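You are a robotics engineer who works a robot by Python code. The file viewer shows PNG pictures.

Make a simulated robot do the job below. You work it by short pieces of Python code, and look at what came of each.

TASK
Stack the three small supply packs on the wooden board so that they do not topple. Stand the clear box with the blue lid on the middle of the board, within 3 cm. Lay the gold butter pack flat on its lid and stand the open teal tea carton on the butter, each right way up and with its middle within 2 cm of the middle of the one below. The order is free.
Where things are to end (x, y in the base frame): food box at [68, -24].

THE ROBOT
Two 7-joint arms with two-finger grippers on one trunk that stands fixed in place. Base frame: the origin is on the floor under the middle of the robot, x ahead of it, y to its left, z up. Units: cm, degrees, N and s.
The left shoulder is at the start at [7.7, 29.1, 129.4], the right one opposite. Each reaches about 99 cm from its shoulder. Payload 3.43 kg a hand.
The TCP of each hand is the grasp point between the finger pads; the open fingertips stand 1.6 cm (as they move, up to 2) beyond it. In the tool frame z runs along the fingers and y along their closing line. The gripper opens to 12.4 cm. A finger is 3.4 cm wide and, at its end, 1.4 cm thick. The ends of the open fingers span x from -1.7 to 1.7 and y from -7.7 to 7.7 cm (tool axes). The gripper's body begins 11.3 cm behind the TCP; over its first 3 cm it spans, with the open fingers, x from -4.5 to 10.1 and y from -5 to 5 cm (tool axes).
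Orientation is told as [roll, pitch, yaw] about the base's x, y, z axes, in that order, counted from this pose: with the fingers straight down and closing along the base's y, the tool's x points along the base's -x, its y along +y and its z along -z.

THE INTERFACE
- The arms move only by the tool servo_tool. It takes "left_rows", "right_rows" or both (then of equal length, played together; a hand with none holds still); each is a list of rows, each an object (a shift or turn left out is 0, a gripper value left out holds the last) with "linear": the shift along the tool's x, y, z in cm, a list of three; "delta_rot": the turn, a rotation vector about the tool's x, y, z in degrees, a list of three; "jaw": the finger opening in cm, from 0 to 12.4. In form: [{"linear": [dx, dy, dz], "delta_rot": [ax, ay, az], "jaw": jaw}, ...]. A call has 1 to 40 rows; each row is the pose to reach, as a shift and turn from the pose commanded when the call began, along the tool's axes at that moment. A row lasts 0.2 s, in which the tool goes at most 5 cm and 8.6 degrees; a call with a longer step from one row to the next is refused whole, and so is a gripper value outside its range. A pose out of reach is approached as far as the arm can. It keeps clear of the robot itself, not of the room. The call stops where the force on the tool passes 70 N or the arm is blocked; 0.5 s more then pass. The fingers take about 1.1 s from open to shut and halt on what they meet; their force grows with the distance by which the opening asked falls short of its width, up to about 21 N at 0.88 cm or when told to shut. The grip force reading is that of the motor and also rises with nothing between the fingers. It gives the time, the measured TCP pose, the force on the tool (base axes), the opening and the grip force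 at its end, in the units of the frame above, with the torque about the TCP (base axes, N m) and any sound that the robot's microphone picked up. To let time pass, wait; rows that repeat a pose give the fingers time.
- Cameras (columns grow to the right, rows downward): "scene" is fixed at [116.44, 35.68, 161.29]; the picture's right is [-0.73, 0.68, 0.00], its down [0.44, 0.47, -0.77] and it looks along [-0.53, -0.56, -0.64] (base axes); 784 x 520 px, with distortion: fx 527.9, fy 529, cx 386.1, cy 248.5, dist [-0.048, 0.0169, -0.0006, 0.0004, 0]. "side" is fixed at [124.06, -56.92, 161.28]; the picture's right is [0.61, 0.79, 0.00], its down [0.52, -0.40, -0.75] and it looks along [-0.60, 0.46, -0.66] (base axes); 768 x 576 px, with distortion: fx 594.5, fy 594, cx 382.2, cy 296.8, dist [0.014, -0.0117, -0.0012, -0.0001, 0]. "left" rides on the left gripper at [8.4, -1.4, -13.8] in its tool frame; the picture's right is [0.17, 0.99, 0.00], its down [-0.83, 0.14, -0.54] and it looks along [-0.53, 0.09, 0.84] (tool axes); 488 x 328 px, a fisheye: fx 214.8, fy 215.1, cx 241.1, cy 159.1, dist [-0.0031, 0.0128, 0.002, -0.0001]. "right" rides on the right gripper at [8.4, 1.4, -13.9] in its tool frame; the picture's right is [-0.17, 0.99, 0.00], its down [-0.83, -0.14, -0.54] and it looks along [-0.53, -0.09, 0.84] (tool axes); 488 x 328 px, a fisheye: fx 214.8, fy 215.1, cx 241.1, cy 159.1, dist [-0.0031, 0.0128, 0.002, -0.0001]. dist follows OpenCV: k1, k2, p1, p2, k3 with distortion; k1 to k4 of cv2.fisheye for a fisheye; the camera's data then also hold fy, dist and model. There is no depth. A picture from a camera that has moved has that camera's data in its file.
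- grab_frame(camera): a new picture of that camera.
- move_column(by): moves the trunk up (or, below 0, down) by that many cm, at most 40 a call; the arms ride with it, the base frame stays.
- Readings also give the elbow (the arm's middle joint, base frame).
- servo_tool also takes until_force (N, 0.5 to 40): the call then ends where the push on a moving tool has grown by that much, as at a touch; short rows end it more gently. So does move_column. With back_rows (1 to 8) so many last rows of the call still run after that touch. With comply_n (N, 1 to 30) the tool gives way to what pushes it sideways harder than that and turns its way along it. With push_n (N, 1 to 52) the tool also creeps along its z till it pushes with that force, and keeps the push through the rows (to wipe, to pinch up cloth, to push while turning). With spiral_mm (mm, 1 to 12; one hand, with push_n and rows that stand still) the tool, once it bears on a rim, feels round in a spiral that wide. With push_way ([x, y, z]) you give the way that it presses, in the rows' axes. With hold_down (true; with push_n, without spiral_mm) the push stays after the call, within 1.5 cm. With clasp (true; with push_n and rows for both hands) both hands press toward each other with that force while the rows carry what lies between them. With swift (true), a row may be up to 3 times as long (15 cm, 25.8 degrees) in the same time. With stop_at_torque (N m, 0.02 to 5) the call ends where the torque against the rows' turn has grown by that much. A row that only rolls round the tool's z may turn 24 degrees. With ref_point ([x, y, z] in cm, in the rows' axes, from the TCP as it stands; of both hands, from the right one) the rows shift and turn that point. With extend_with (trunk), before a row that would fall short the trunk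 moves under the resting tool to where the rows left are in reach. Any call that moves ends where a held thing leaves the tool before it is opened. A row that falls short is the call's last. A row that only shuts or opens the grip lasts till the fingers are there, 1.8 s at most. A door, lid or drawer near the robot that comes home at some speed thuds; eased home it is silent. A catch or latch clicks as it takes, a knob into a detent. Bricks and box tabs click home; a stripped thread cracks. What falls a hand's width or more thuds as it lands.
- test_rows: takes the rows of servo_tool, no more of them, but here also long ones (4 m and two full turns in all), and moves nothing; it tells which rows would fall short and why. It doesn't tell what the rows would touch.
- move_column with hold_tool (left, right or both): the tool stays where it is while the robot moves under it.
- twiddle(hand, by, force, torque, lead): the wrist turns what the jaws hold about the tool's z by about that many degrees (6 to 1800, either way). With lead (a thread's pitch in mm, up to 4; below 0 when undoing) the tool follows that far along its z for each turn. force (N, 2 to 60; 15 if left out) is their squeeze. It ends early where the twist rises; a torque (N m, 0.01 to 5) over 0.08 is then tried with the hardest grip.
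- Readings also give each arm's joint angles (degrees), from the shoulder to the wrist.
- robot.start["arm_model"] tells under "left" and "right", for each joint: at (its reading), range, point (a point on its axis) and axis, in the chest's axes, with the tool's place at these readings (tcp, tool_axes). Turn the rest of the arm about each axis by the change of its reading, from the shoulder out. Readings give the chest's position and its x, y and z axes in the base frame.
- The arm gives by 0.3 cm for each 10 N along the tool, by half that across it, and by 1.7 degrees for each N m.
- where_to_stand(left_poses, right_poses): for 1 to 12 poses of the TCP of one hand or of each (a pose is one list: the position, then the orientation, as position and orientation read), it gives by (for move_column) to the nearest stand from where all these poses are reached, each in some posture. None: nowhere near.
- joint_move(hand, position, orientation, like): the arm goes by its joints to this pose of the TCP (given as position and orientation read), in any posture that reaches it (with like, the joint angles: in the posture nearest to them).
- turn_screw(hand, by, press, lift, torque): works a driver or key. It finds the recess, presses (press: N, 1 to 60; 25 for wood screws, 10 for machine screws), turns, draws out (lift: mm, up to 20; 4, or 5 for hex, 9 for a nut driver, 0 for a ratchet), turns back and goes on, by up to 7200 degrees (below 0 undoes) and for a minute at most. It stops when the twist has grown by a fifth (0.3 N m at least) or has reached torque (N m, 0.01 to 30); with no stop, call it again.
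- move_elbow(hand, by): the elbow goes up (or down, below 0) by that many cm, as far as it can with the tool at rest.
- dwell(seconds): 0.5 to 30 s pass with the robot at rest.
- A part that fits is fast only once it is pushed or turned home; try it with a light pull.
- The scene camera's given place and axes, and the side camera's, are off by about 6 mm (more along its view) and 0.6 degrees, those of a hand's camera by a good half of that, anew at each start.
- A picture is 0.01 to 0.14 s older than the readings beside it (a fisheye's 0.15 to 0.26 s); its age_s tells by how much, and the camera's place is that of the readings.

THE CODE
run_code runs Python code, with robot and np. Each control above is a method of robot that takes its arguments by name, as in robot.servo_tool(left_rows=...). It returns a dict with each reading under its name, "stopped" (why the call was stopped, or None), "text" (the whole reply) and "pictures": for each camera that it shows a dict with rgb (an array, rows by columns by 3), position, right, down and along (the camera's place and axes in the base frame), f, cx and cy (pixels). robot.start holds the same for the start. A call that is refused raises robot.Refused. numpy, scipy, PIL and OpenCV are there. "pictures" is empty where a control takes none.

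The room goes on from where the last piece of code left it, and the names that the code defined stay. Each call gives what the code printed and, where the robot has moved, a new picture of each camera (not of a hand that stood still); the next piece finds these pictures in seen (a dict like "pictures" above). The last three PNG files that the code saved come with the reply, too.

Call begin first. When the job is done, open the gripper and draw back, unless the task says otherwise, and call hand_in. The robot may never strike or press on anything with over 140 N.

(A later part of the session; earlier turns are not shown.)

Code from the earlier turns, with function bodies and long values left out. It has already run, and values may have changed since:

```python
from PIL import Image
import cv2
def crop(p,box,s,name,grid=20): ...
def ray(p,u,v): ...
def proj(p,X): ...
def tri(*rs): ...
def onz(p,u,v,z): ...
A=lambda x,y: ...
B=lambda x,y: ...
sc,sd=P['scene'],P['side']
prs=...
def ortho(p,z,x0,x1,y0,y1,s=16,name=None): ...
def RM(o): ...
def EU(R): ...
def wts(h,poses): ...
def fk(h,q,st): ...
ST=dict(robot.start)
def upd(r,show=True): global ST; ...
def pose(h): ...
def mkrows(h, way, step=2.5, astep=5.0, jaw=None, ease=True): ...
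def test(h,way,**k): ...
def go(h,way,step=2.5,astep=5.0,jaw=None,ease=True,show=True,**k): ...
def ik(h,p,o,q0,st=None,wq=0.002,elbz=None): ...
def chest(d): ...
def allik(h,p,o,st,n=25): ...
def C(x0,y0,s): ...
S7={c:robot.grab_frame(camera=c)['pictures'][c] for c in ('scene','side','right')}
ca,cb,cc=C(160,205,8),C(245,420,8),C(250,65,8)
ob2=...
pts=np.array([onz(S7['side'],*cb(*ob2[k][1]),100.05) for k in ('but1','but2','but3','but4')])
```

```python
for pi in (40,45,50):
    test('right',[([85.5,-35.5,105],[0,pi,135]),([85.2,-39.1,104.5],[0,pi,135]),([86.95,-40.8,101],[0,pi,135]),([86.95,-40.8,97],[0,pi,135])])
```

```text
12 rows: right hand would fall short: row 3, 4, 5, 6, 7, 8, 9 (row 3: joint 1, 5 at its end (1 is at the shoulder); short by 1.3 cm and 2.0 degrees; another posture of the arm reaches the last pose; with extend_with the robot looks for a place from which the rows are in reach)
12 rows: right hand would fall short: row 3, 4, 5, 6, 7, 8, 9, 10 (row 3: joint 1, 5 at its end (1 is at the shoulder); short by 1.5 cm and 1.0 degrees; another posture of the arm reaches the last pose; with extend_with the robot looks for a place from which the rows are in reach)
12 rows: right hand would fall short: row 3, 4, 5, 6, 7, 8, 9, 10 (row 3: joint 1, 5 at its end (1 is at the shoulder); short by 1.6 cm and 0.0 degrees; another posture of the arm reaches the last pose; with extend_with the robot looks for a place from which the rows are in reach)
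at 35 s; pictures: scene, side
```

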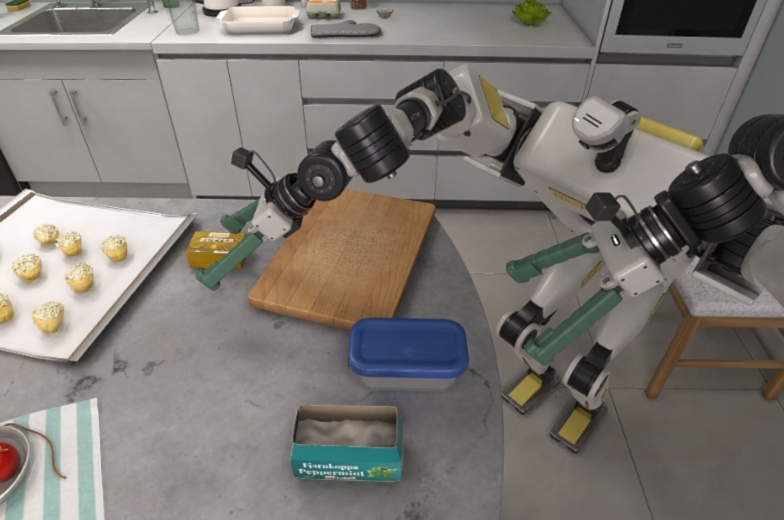

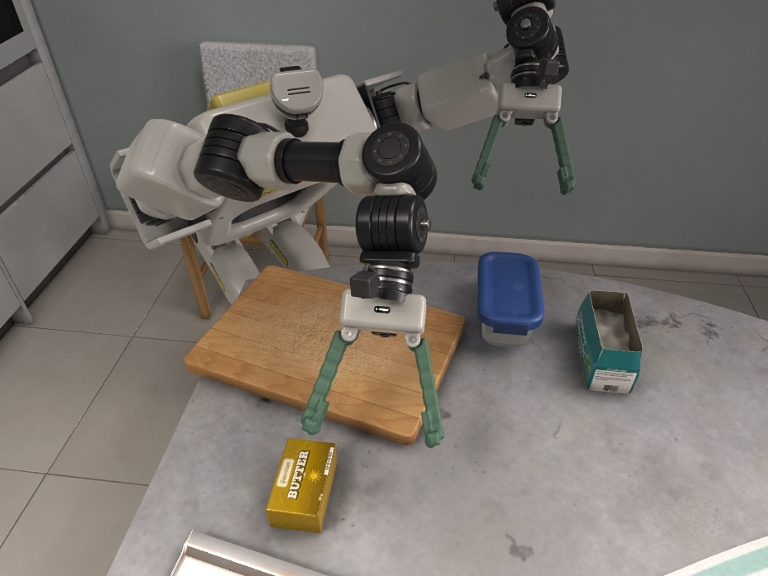

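```python
go('right',[([88.5,-31.5,103.95],None)],step=1.5,show=False)
upd(robot.move_column(by=9))
for pi in (40,45,50):
    test('right',[([83.4,-37.3,106],[0,pi,135]),([86.95,-40.8,101],[0,pi,135]),([86.95,-40.8,97],[0,pi,135])])
```

```text
t 37.1 stopped None
  left [70.0, 14.07, 119.94] [-0.2, 45.3, 135.3] F [-0.3, 0.4, 0.4] M [0.0, 0.04, 0.0] w 12.39 g 0.0 
     q [157.0, 33.4, -68.1, 86.2, -83.5, 10.6, -71.5] elb [41.03, 47.96, 124.59]
  right [87.33, -31.54, 115.38] [-1.8, 51.5, 133.3] F [-0.2, 0.8, 0.2] M [0.01, -0.02, -0.02] w 12.38 g 0.0 
     q [163.2, -3.5, -128.9, 31.7, -83.4, 2.0, -18.0] elb [44.5, -24.4, 127.94]
  chest [10.27, 0.07, 109.18] [-23.1, 36.0]
   ['the right hand was carried 1.4 cm aside']
16 rows: every row is in reach
16 rows: every row is in reach
16 rows: every row is in reach
at 37 s; pictures: scene, right, left, side
```

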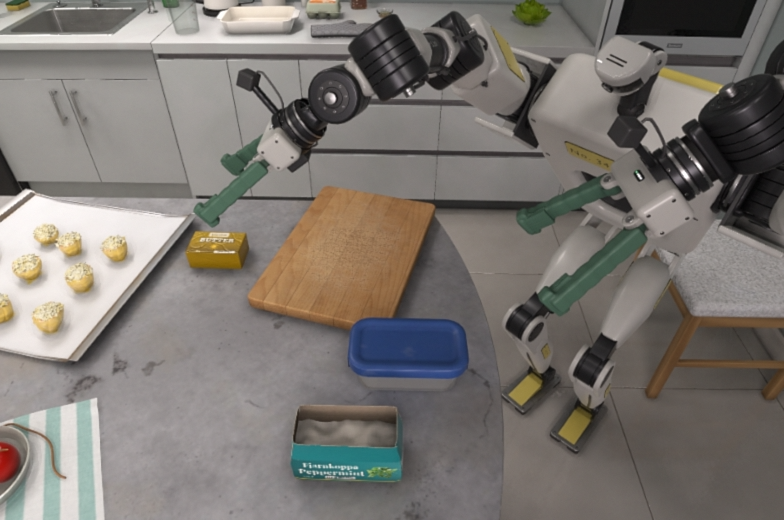

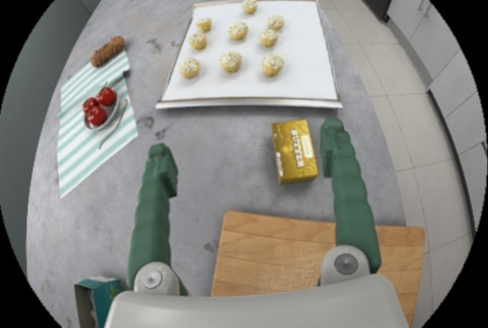

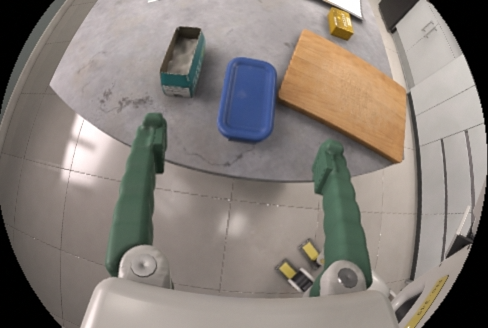

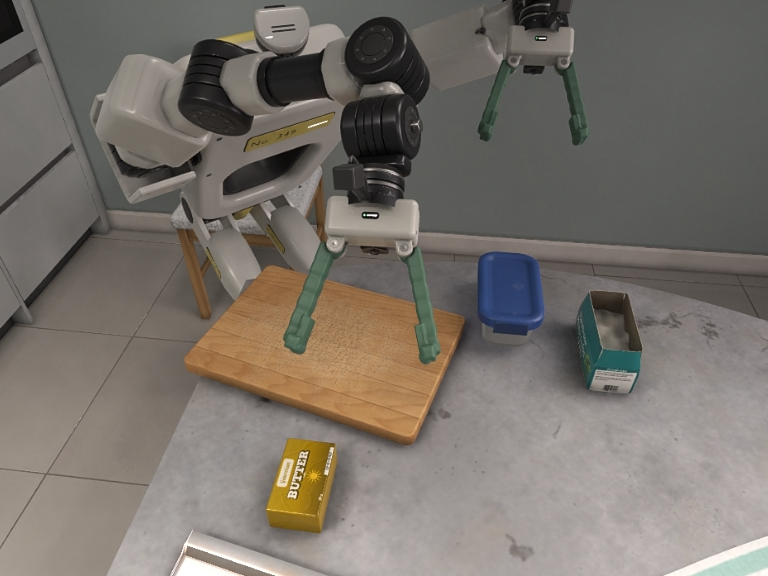

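```python
S8=dict(seen)
go('right',[([83.4,-37.3,107],[0,40,135]),([85.5,-39.35,103.5],[0,40,135])],step=2,jaw=10.5)
S9={'right':robot.grab_frame(camera='right')['pictures']['right']}
crop(S9['right'],(170,60,330,220),6,'a.png',10)
```

```text
t 40.5 stopped None
  left [69.92, 14.22, 119.88] [-0.3, 45.4, 135.3] F [0.2, 0.3, -1.0] M [-0.01, 0.02, -0.01] w 12.39 g 0.1 
     q [157.3, 33.3, -68.0, 86.0, -83.6, 10.6, -71.5] elb [41.01, 47.6, 124.75]
  right [85.47, -39.43, 103.94] [-0.4, 40.3, 134.8] F [-0.1, 0.4, 0.4] M [0.0, 0.0, -0.02] w 10.49 g 0.1 
     q [160.8, 13.5, -125.2, 51.8, -79.8, 1.1, -12.7] elb [44.84, -35.53, 126.5]
  chest [10.26, -0.07, 109.12] [-23.1, 36.0]
   ["right joints allow a turn about the tool's z of: [180.0, -170.0]"]
at 40 s; pictures: scene, right, side, a.png
```

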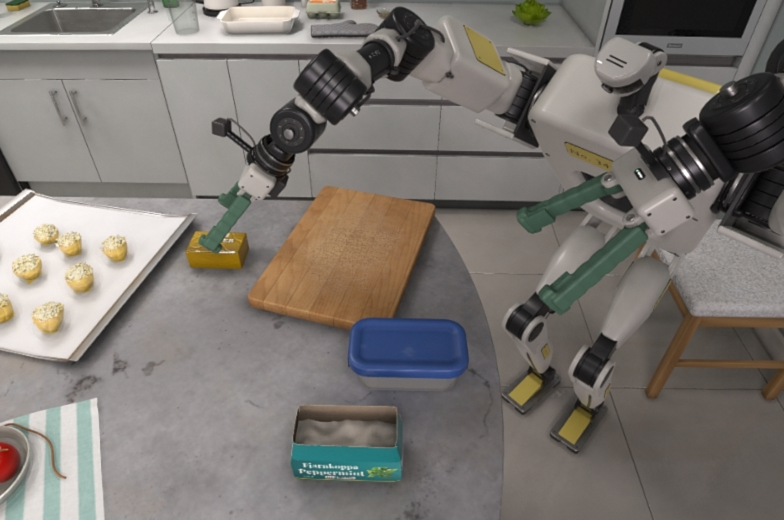

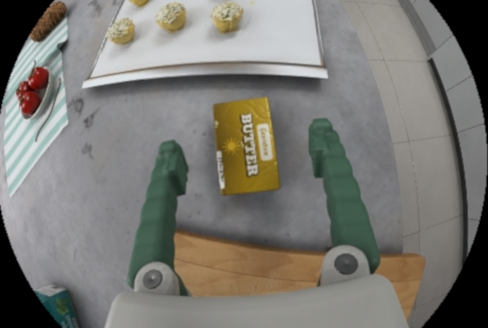

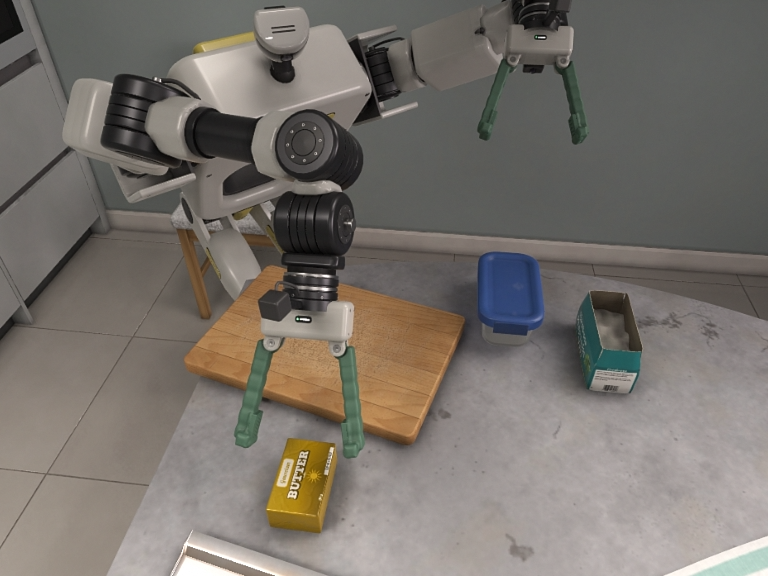

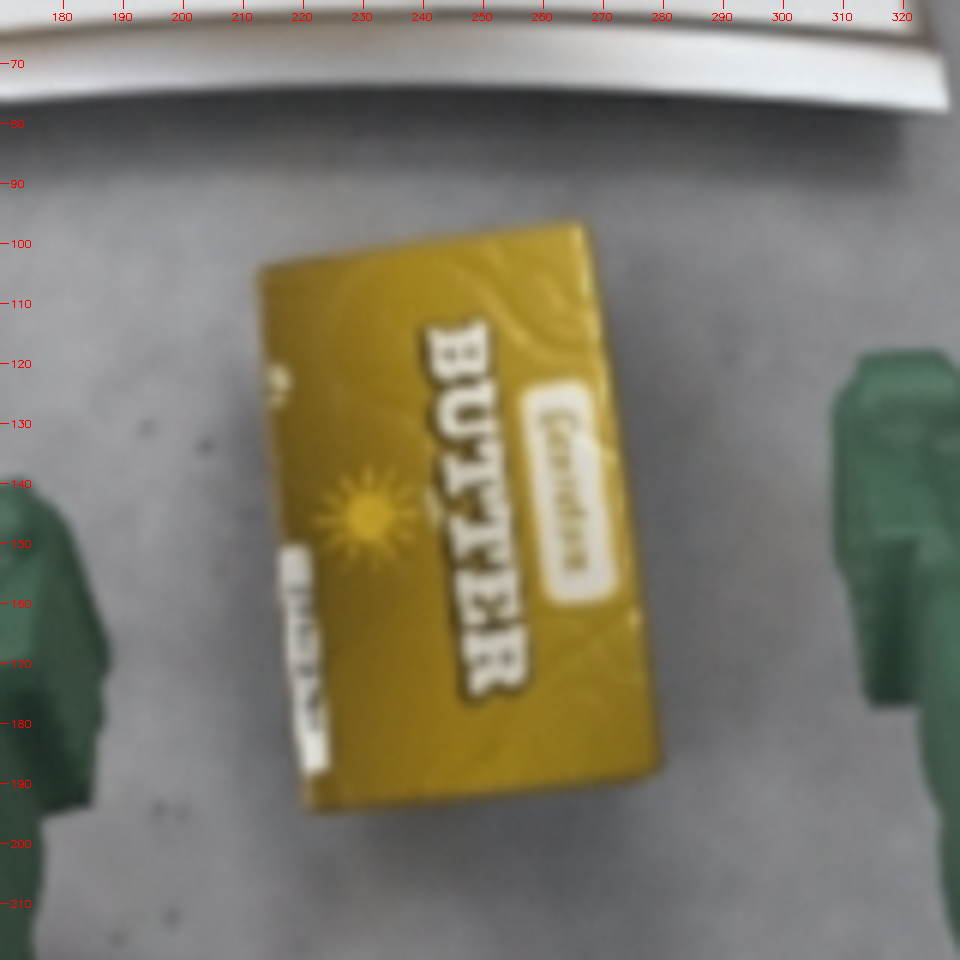

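```python
c9=C(170,60,6)
o9={'but1':(588,218),'but2':(665,772),'but3':(305,815),'but4':(257,268),'sun':(367,517)}
for k in ('but1','but4','but3','sun'):
    print(k,tri(ray(S9['right'],*c9(*o9[k])),ray(S7['right'],*cc(*ob2[k][2]))))
for z in (98,98.5,99):
    pts=np.array([onz(S9['right'],*c9(*o9[k]),z) for k in ('but1','but2','but3','but4')]); print(z,pts.mean(0).round(2),np.linalg.norm(pts[0]-pts[1]).round(2),np.linalg.norm(pts[1]-pts[2]).round(2),np.degrees(np.arctan2(*((pts[0]-pts[1]+pts[3]-pts[2])[[1,0]]))))
```

```text
but1 (array([ 88.13, -46.18,  98.74]), [0.05, 0.05])
but4 (array([ 92.41, -41.96,  98.78]), [0.04, 0.04])
but3 (array([ 85.59, -35.03,  99.35]), [0.05, 0.05])
sun (array([ 87.91, -39.55,  98.87]), [0.05, 0.05])
98 [ 87.   -40.62  98.  ] 10.08 6.25 -46.1166837071117
98.5 [ 86.9  -40.57  98.5 ] 9.85 6.11 -46.116683707111676
99 [ 86.8  -40.52  99.  ] 9.62 5.97 -46.11668370711169
at 40 s; pictures: none, as the robot has not moved
```

```python
go('right',[([86.82,-40.53,101.5],[0,40,134.3])],step=1.2,until_force=4,show=False)
print(ST['stopped'])
go('right',[([86.82,-40.53,98.25],[0,40,134.3])],step=0.8,until_force=3)
```

```text
None
t 44.4 stopped None
  left [69.91, 14.24, 119.88] [-0.3, 45.3, 135.2] F [0.2, 0.3, 0.6] M [0.03, -0.04, -0.01] w 12.39 g 0.0 
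     q [157.3, 33.3, -68.0, 86.0, -83.6, 10.6, -71.5] elb [41.04, 47.79, 124.95]
  right [86.8, -40.57, 98.42] [-0.1, 40.0, 134.0] F [0.5, -0.3, -0.6] M [0.02, 0.01, 0.01] w 10.49 g 0.1 
     q [155.6, 14.2, -125.6, 50.8, -76.5, -1.5, -11.2] elb [46.43, -35.92, 122.96]
  chest [10.25, -0.05, 109.12] [-23.1, 36.0]
   ["right joints allow a turn about the tool's z of: [190.0, -170.0]"]
at 44 s; pictures: scene, right, side
```

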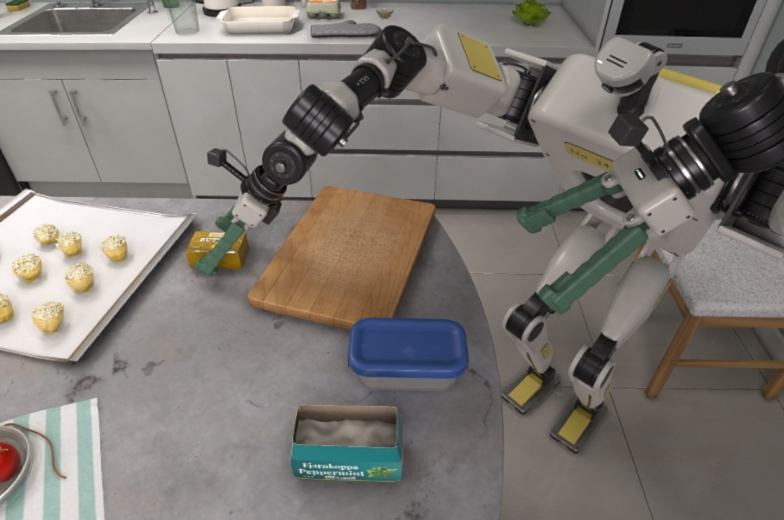

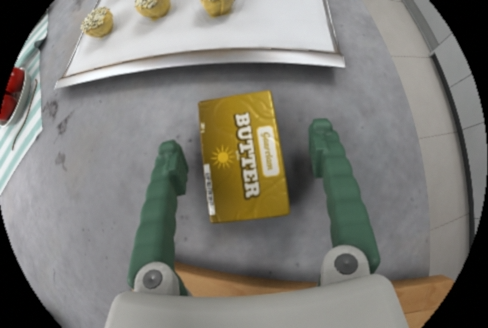

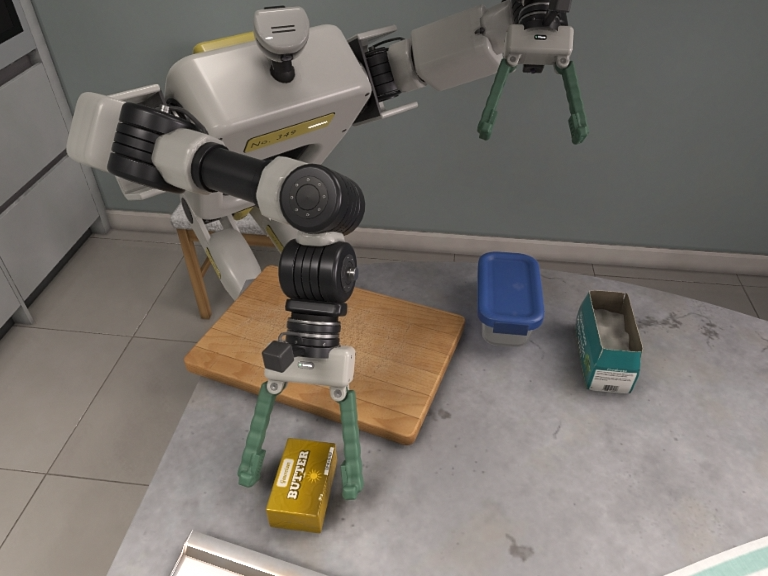

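```python
def jaw(h,ws,show=True):
    return upd(robot.servo_tool(**{h+'_rows':[{'jaw':w} for w in ws]}),show)
go('right',[([86.82,-40.53,98.15],[0,40,134.3])],step=0.8,until_force=3,show=False)
F0=upd(robot.dwell(seconds=0.6),False)['right_contact_force']; print(F0)
jaw('right',[9,7.5,6.6,6.0,5.3,5.3,5.3])
```

```text
[0.3, 0.6, 0.6]
t 47.4 stopped None
  left [69.91, 14.22, 119.89] [-0.3, 45.3, 135.2] F [-0.5, -0.4, -0.2] M [0.02, 0.01, -0.02] w 12.39 g 0.0 
     q [157.3, 33.3, -68.0, 86.0, -83.6, 10.6, -71.5] elb [40.91, 47.57, 124.85]
  right [86.73, -40.52, 98.12] [-0.1, 39.9, 134.0] F [-0.5, -0.3, -0.1] M [0.09, -0.03, 0.04] w 6.19 g 19.9 
     q [155.4, 14.2, -125.6, 50.9, -76.4, -1.7, -11.0] elb [46.59, -36.19, 122.93]
  chest [10.25, -0.07, 109.12] [-23.1, 36.0]
   ["right joints allow a turn about the tool's z of: [190.0, -170.0]"]
at 47 s; pictures: scene, right, side
```

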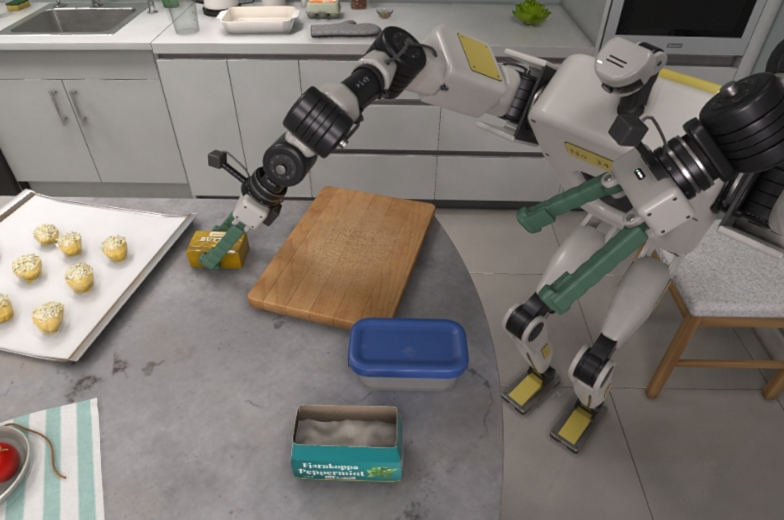

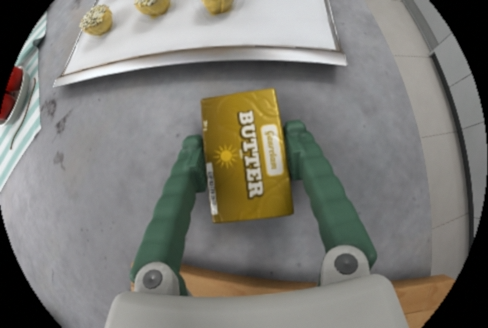

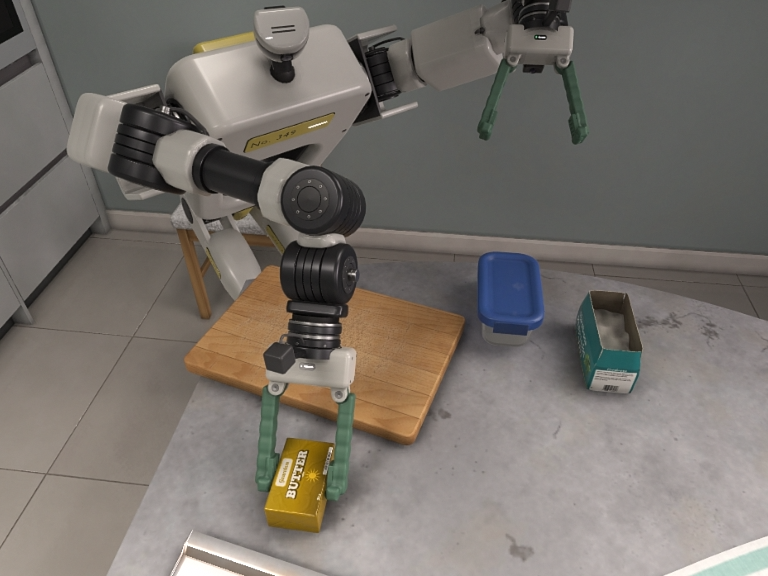

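```python
G_but=pose('right'); S10=dict(seen)
go('right',[([86.6,-40.6,106],None)],step=1.2,show=False)
print(upd(robot.dwell(seconds=0.6),False)['right_contact_force'],ST['right_moment'],ST['right_width'])
w=[([81,-48,108],[0,40,165])]
r=test('right',w,step=1.5,astep=3)
if 'every row' in r['text']: go('right',w,step=1.5,astep=3)
```

```text
[0.5, 0.8, -1.8] [-0.02, -0.01, 0.02] 6.19
14 rows: every row is in reach
t 53.6 stopped None
  left [69.94, 14.23, 119.86] [-0.3, 45.3, 135.2] F [0.0, -0.2, 0.2] M [-0.05, -0.03, -0.04] w 12.39 g 0.1 
     q [156.9, 33.4, -68.1, 86.3, -83.4, 10.5, -71.5] elb [41.11, 47.87, 125.21]
  right [80.87, -47.89, 108.19] [0.2, 40.1, 165.4] F [-1.0, -0.5, -2.3] M [0.01, 0.01, -0.02] w 6.19 g 19.9 
     q [166.9, 43.3, -111.0, 74.7, -73.8, -3.1, -46.3] elb [36.06, -53.01, 125.29]
  chest [10.19, 0.02, 109.33] [-23.1, 36.0]
   ["right joints allow a turn about the tool's z of: [220.0, -120.0]"]
at 54 s; pictures: scene, right, side
```

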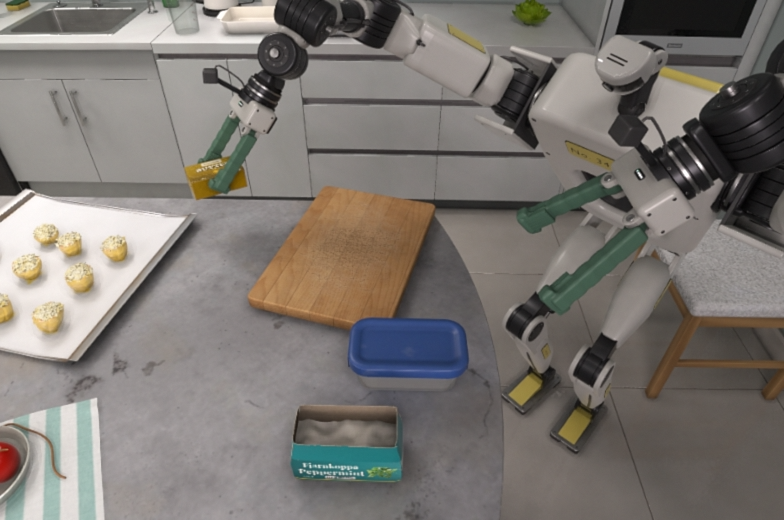

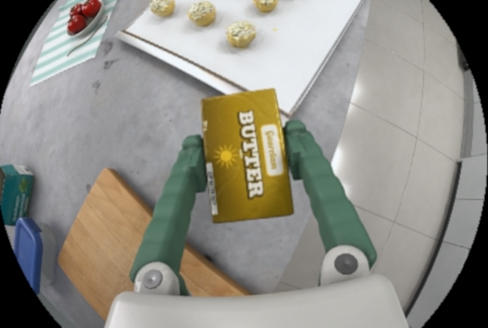

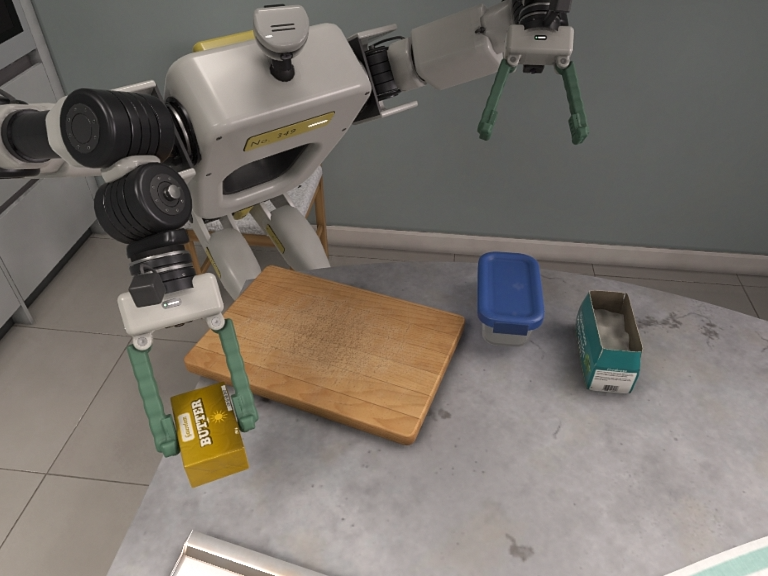

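```python
S11={'left':robot.grab_frame(camera='left')['pictures']['left']}
for pi in (40,45,50):
    test('left',[([76.5,5.6,109],[0,pi,135]),([80,2.1,100],None),([80,2.1,107],None),([68.3,-24.2,107],None),([68.3,-24.2,102],None)],step=4,ease=False)
```

```text
19 rows: left hand would fall short: row 16, 17, 18, 19 (row 16: the arm would meet the robot's body; short by 1.2 cm and 0.0 degrees; the last pose is in reach with the trunk moved by 15.0 cm; with extend_with the robot looks for a place from which the rows are in reach)
19 rows: left hand would fall short: row 17 (row 17: the arm would meet the robot's body; short by 2.3 cm and 0.0 degrees; the last pose is in reach with the trunk moved by 5.0 cm; with extend_with the robot looks for a place from which the rows are in reach)
19 rows: every row is in reach
at 54 s; pictures: scene, side
```

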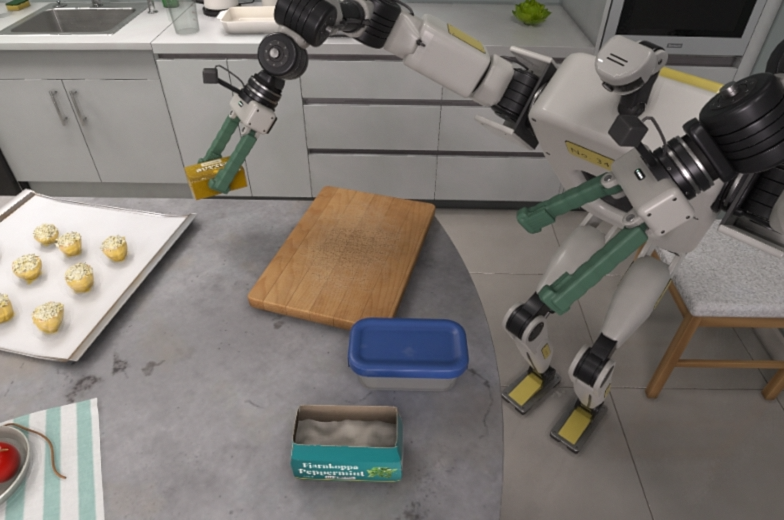

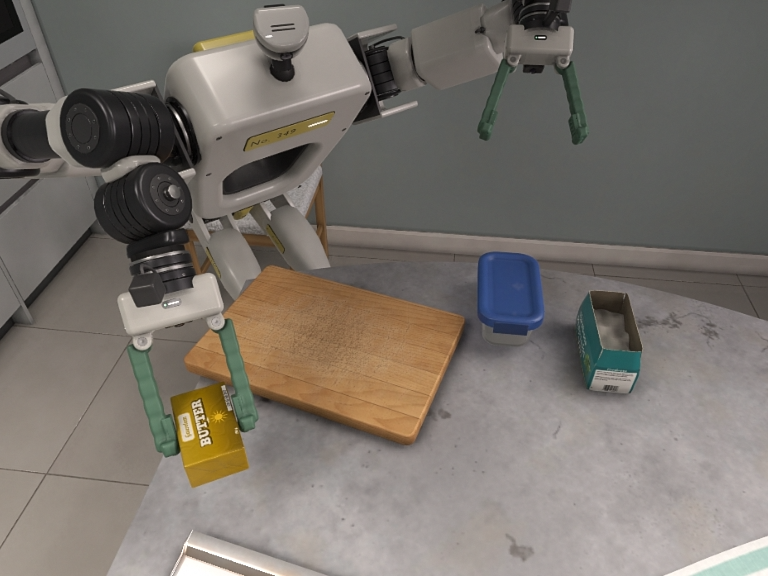

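```python
go('left',[([77.5,4.6,108.5],[0,48,135])],step=2)
S12={'left':robot.grab_frame(camera='left')['pictures']['left']}
crop(S12['left'],(100,20,340,240),4,'a.png',10)
crop(S11['left'],(140,10,320,160),6,'b.png',10)
```

```text
t 56.5 stopped None
  left [77.48, 4.55, 108.45] [0.2, 47.6, 135.1] F [0.5, 0.2, -0.8] M [-0.02, 0.03, 0.0] w 12.39 g 0.0 
     q [147.3, 25.3, -78.5, 83.3, -65.0, 1.0, -71.4] elb [45.75, 42.48, 120.13]
  right [80.88, -47.92, 108.14] [0.2, 40.1, 165.4] F [0.7, 0.1, -2.6] M [-0.04, -0.02, 0.0] w 6.19 g 19.8 
     q [167.0, 43.3, -110.9, 74.7, -73.9, -3.1, -46.3] elb [36.47, -53.13, 125.51]
  chest [10.37, -0.02, 109.19] [-23.1, 36.0]
   ["left joints allow a turn about the tool's z of: [110.0, -250.0]"]
at 57 s; pictures: scene, left, side, a.png, b.png
```

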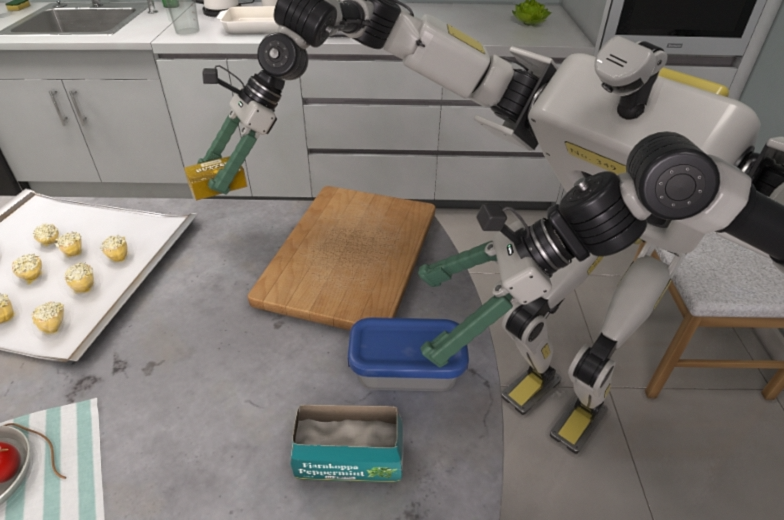

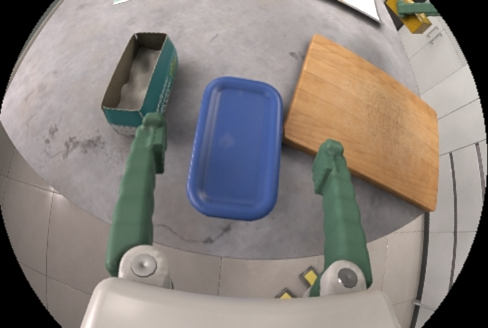

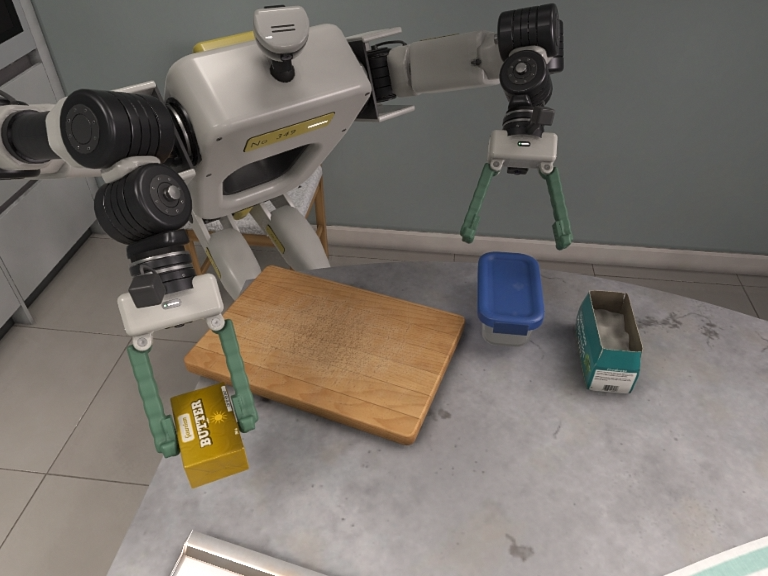

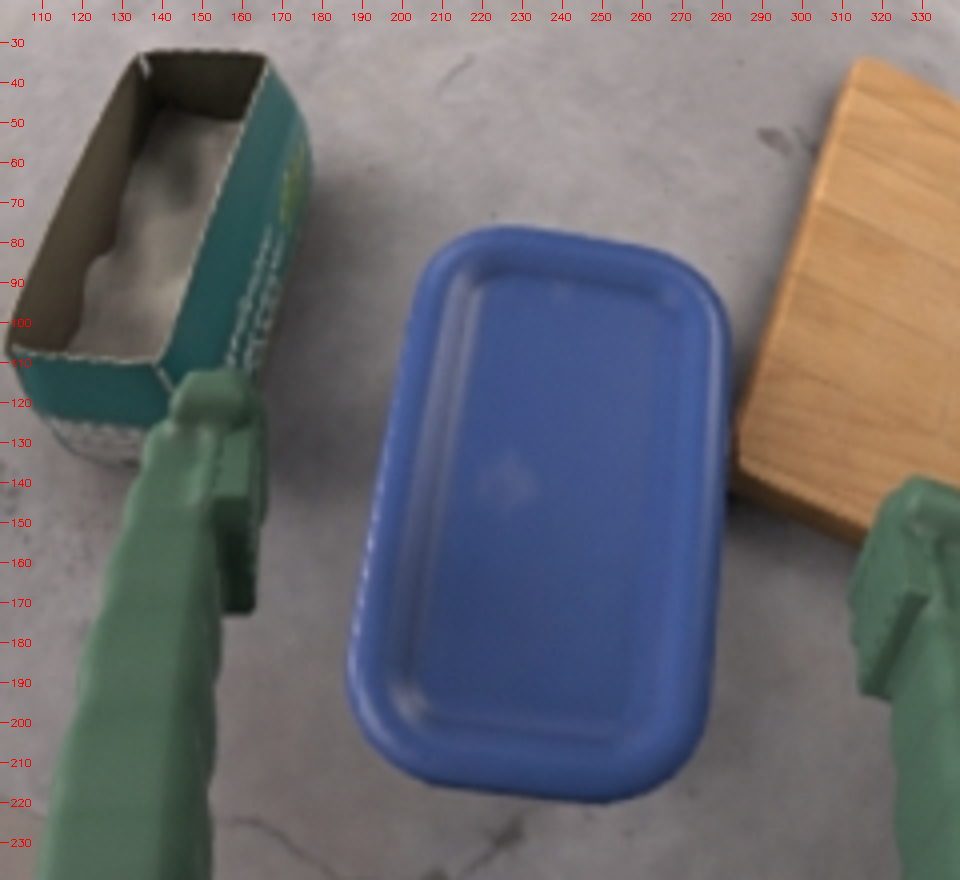

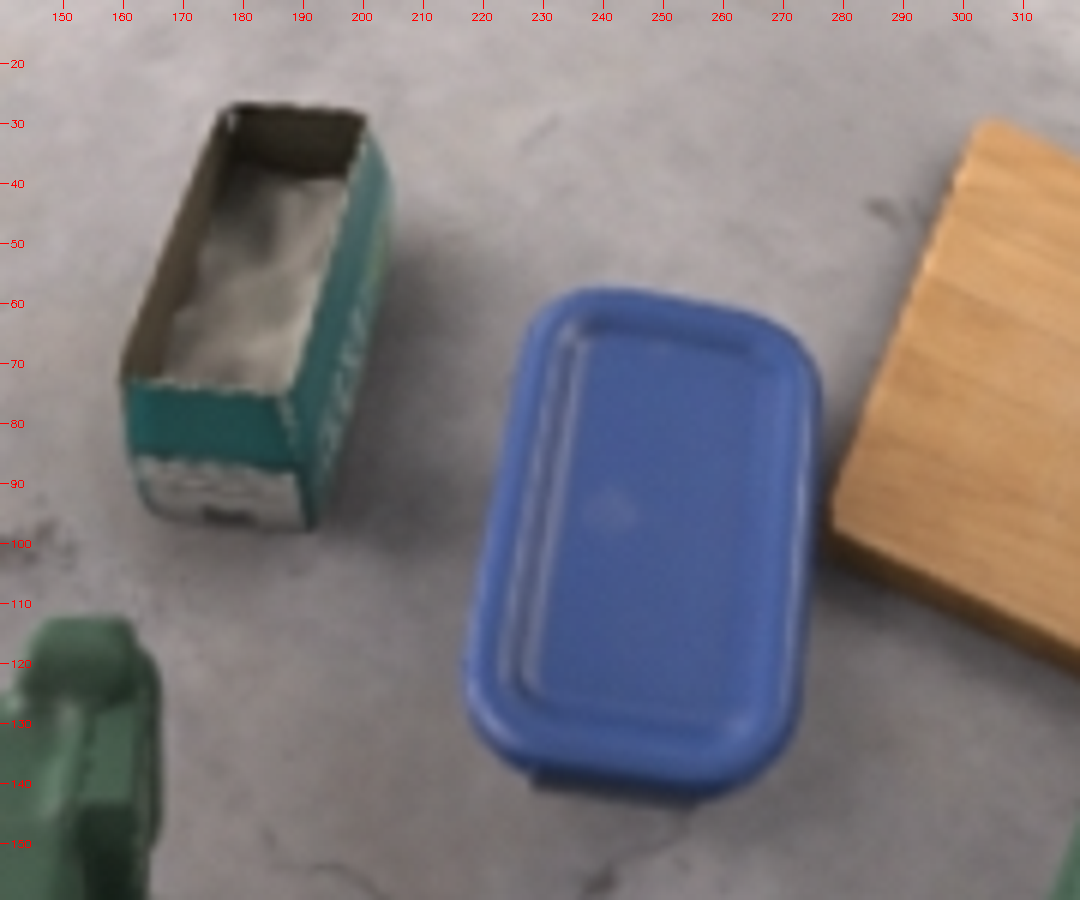

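```python
d12,d11=C(100,20,4),C(140,10,6)
ol={'lidc':((507,484),(610,511)),'tea1':((267,56),(366,116)),'tea2':((159,365),(286,395)),'tea3':((8,347),(121,380)),'tea4':((139,54),(224,106))}
for k,(a,b) in ol.items():
    rs=[ray(S12['left'],*d12(*a)),ray(S11['left'],*d11(*b))]
    print(k,tri(*rs),'+fixed',tri(*rs,ray(sc,*A(*prs[k][0])),ray(sd,*B(*prs[k][1]))))
U=np.array([1,-1,0])/2**.5; N=np.array([1,1,0])/2**.5
def orthoUN(p,z,c,hu,hn,s=30):
    us=np.arange(hu,-hu,-1/s); ns=np.arange(hn,-hn,-1/s)
    Uu,Nn=np.meshgrid(us,ns,indexing='ij')
    X=np.array([c[0],c[1],z])+Uu.reshape(-1,1)*U+Nn.reshape(-1,1)*N
    uv=proj(p,X).astype(np.float32)
    a=cv2.remap(np.ascontiguousarray(p['rgb']),uv[:,0].reshape(Uu.shape),uv[:,1].reshape(Uu.shape),cv2.INTER_CUBIC)
    for u in range(-int(hu),int(hu)+1):
        for n in range(-int(hn),int(hn)+1):
            cv2.circle(a,(int(round((hn-n)*s)),int(round((hu-u)*s))),3 if (u==0 and n==0) else 1,(255,0,0) if (u%5 and n%5) else (255,255,0),-1)
    return a
Image.fromarray(np.hstack([orthoUN(S12['left'],100.6,(80,2.1),11,8,36),orthoUN(S11['left'],100.6,(80,2.1),11,8,36)])).save('a.png')
crop(sd,(465,240,555,355),8,'b.png',10)
```

```text
lidc (array([ 80.91,   3.04, 101.6 ]), [0.17, 0.17]) +fixed (array([ 80.96,   3.  , 101.94]), [0.26, 0.26, 0.42, 0.16])
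tea1 (array([9.9310e+01, 9.0000e-02, 1.0194e+02]), [0.01, 0.01]) +fixed (array([ 98.07,   0.55, 103.34]), [0.19, 0.27, 0.44, 0.22])
tea2 (array([ 89.63,   9.03, 102.48]), [0.1, 0.1]) +fixed (array([ 89.22,   9.03, 103.3 ]), [0.21, 0.2, 0.31, 0.13])
tea3 (array([ 93.69,  12.8 , 102.24]), [0.04, 0.04]) +fixed (array([ 93.03,  12.84, 103.32]), [0.31, 0.15, 0.18, 0.35])
tea4 (array([103.28,   3.78, 101.72]), [0.01, 0.01]) +fixed (array([101.62,   4.21, 103.36]), [0.26, 0.25, 0.38, 0.27])
at 57 s; pictures: a.png, b.png
```

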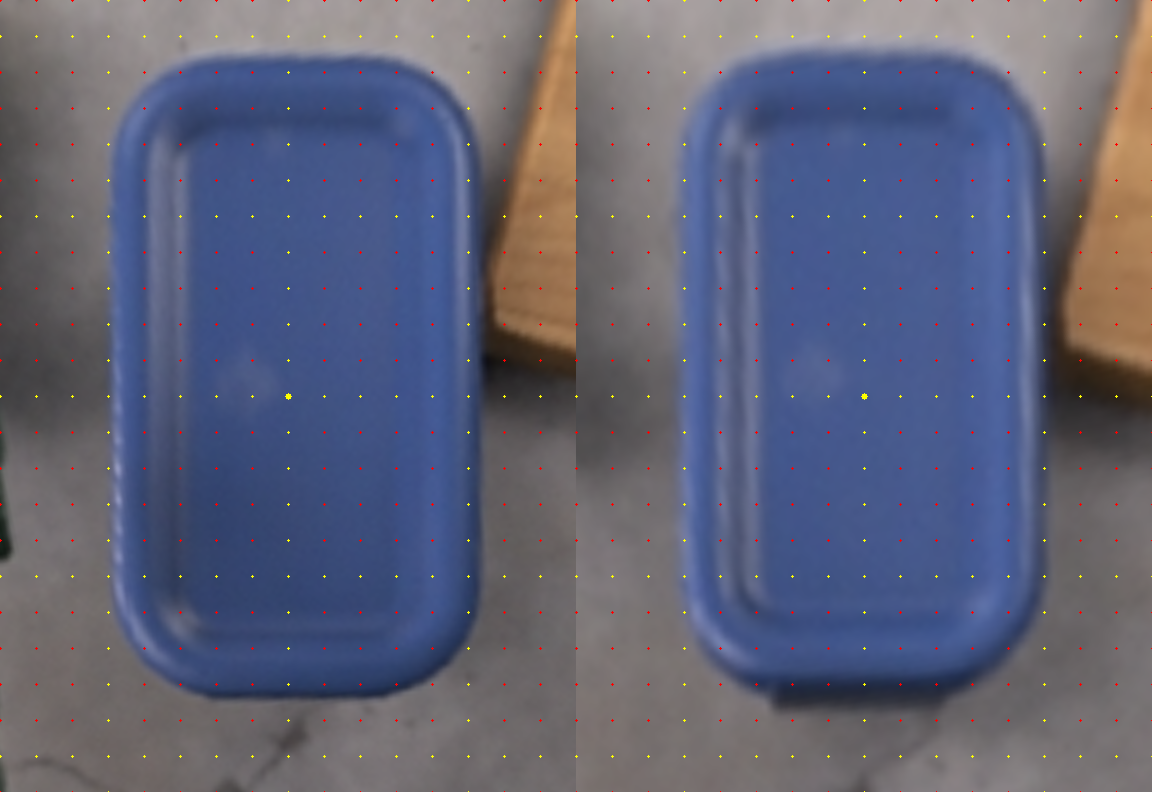

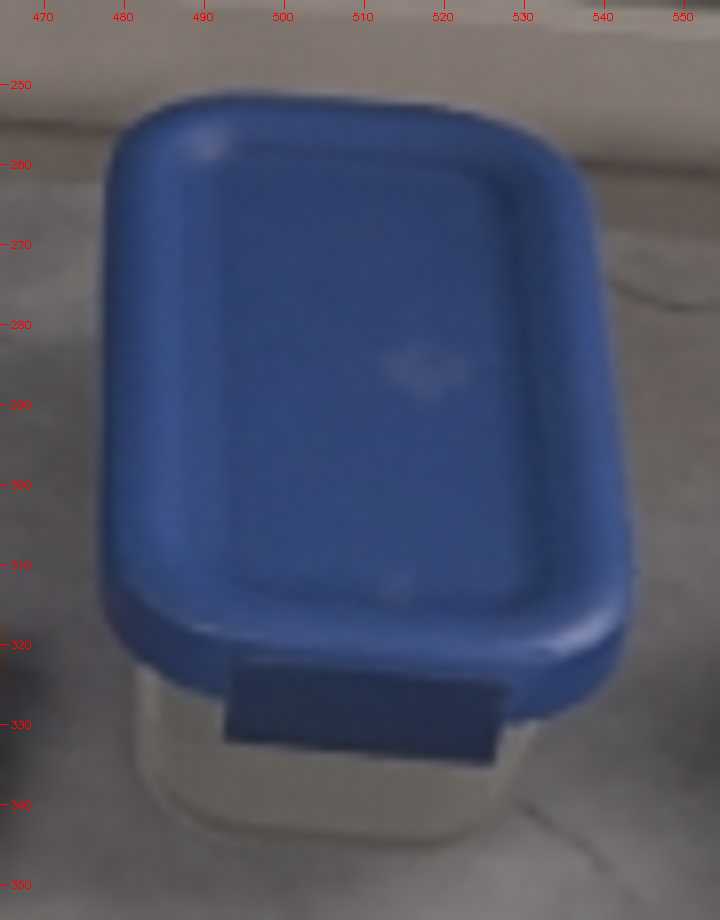

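```python
go('left',[([80.15,1.85,105.5],[0,48,135])],step=1.5,show=False)
p=robot.grab_frame(camera='left')['pictures']['left']
a=orthoUN(p,101.3,(80.15,1.85),11,8,36); Image.fromarray(a).save('a.png')
print(ST['left_position'],ST['left_orientation'])
```

```text
[80.11, 1.79, 105.68] [0.1, 48.2, 135.0]
at 58 s; pictures: scene, left, side, a.png
```

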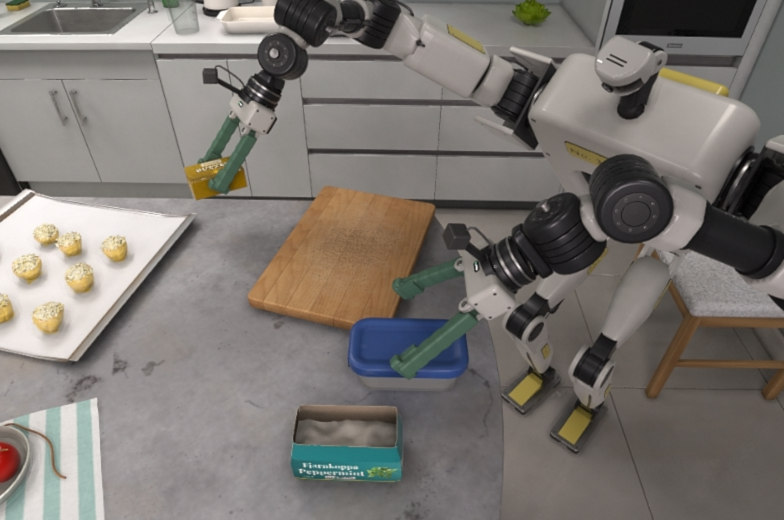

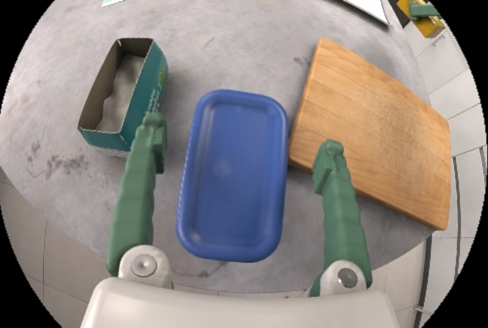

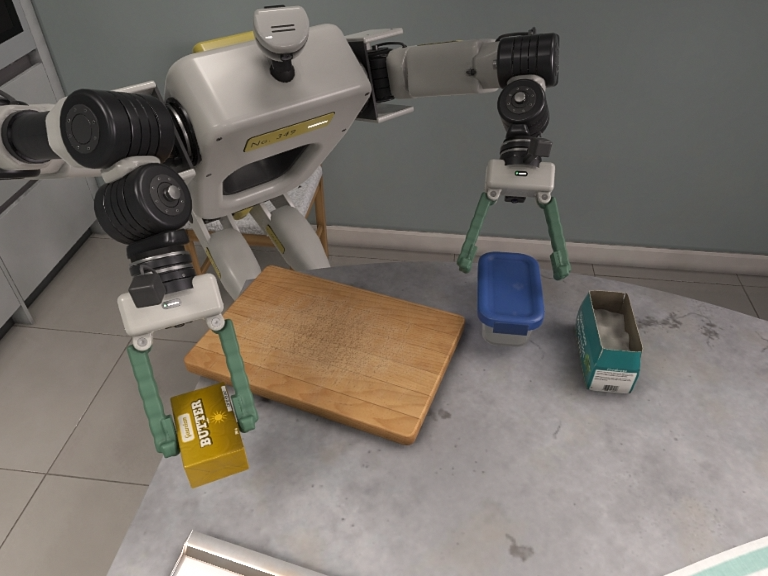

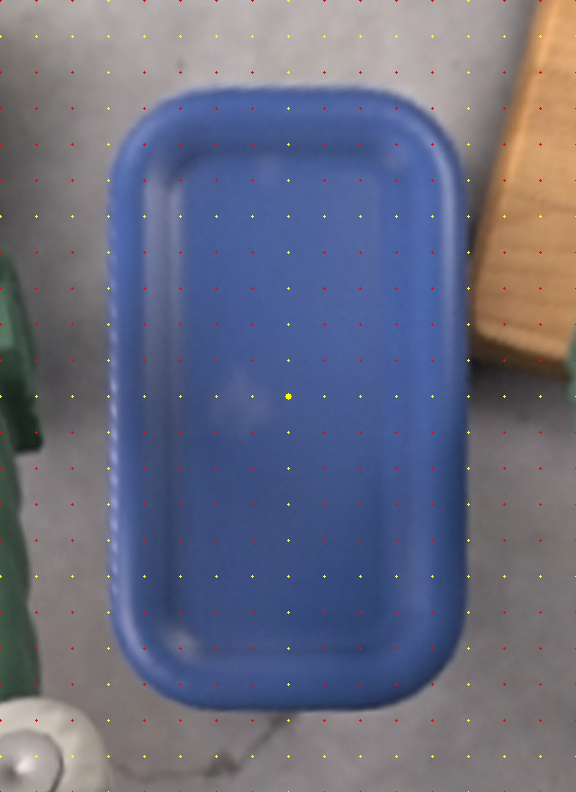

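```python
go('left',[([80.1,1.9,100.6],[0,48,135])],step=0.7,until_force=3)
pp,R=pose('left'); p=robot.grab_frame(camera='left')['pictures']['left']
print(proj(p,[pp+R@np.array([x,y,z]) for y in (-6.2,6.2) for x,z in((1.7,1.6),(1.7,-1.6),(-1.7,-1.6))]).round(1))
```

```text
t 61.0 stopped None
  left [80.12, 1.97, 100.56] [0.2, 48.2, 135.0] F [-0.4, -0.5, 0.0] M [-0.02, 0.03, -0.02] w 12.39 g 0.0 
     q [139.7, 22.8, -81.2, 81.7, -57.6, -4.6, -74.9] elb [47.78, 41.08, 115.28]
  right [80.89, -47.92, 108.14] [0.2, 40.1, 165.4] F [0.3, 0.0, -2.6] M [0.02, 0.02, 0.0] w 6.19 g 19.7 
     q [167.0, 43.3, -110.9, 74.7, -73.9, -3.2, -46.3] elb [36.47, -53.13, 125.51]
  chest [10.38, -0.03, 109.19] [-23.1, 36.0]
   ["left joints allow a turn about the tool's z of: [120.0, -260.0]"]
[[168.1 115.7]
 [154.  133.5]
 [156.4 174.2]
 [318.3 139.1]
 [331.3 159.8]
 [315.  195.2]]
at 61 s; pictures: scene, left, side
```

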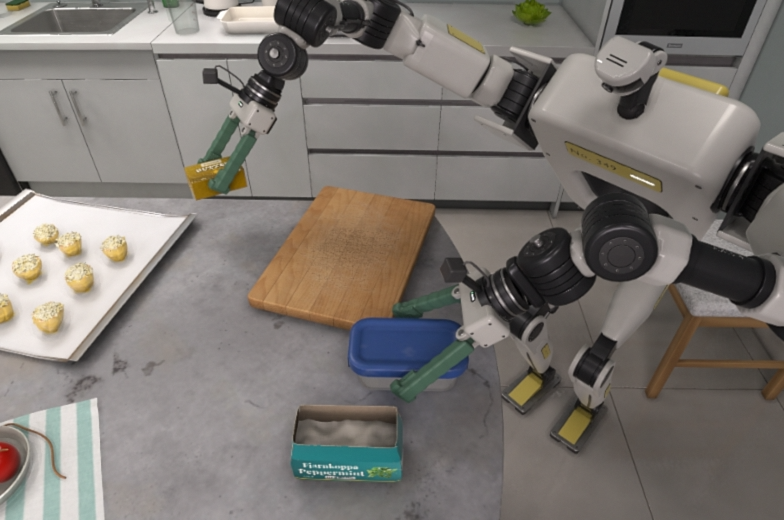

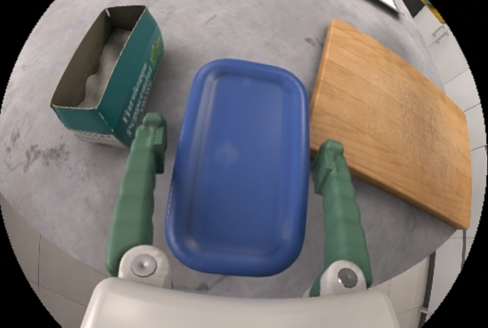

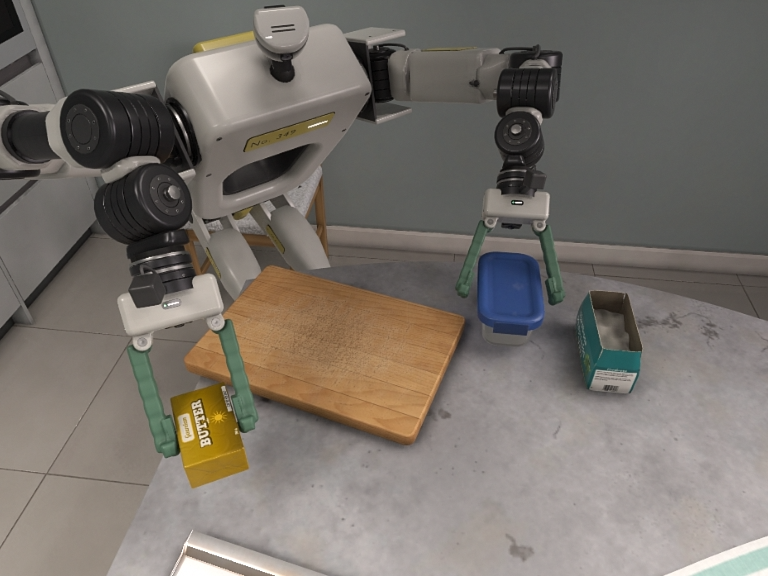

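```python
jaw('left',[11.6,10.8,10.2,9.6,9.0,9.0,9.0])
G_box=pose('left'); S13={'left':robot.grab_frame(camera='left')['pictures']['left']}
if 9.3<ST['left_width']<10.6:
    go('left',[(G_box[0]+[0,0,1.5],None)],step=0.5,show=False)
    upd(robot.dwell(seconds=0.6))
```

```text
t 63.2 stopped None
  left [80.14, 1.99, 100.55] [-0.5, 48.2, 134.6] F [0.1, 0.8, 1.4] M [-0.07, -0.01, -0.01] w 10.72 g 20.0 
     q [139.8, 22.7, -81.4, 81.7, -57.7, -4.9, -75.1] elb [47.71, 40.96, 115.24]
  right [80.88, -47.91, 108.15] [0.2, 40.1, 165.4] F [0.2, 0.0, -2.6] M [-0.01, 0.02, 0.02] w 6.19 g 18.9 
     q [167.0, 43.3, -110.9, 74.7, -73.9, -3.2, -46.3] elb [36.47, -53.13, 125.51]
  chest [10.36, -0.02, 109.19] [-23.1, 36.0]
   ["left joints allow a turn about the tool's z of: [120.0, -260.0]"]
at 63 s; pictures: scene, left, side
```

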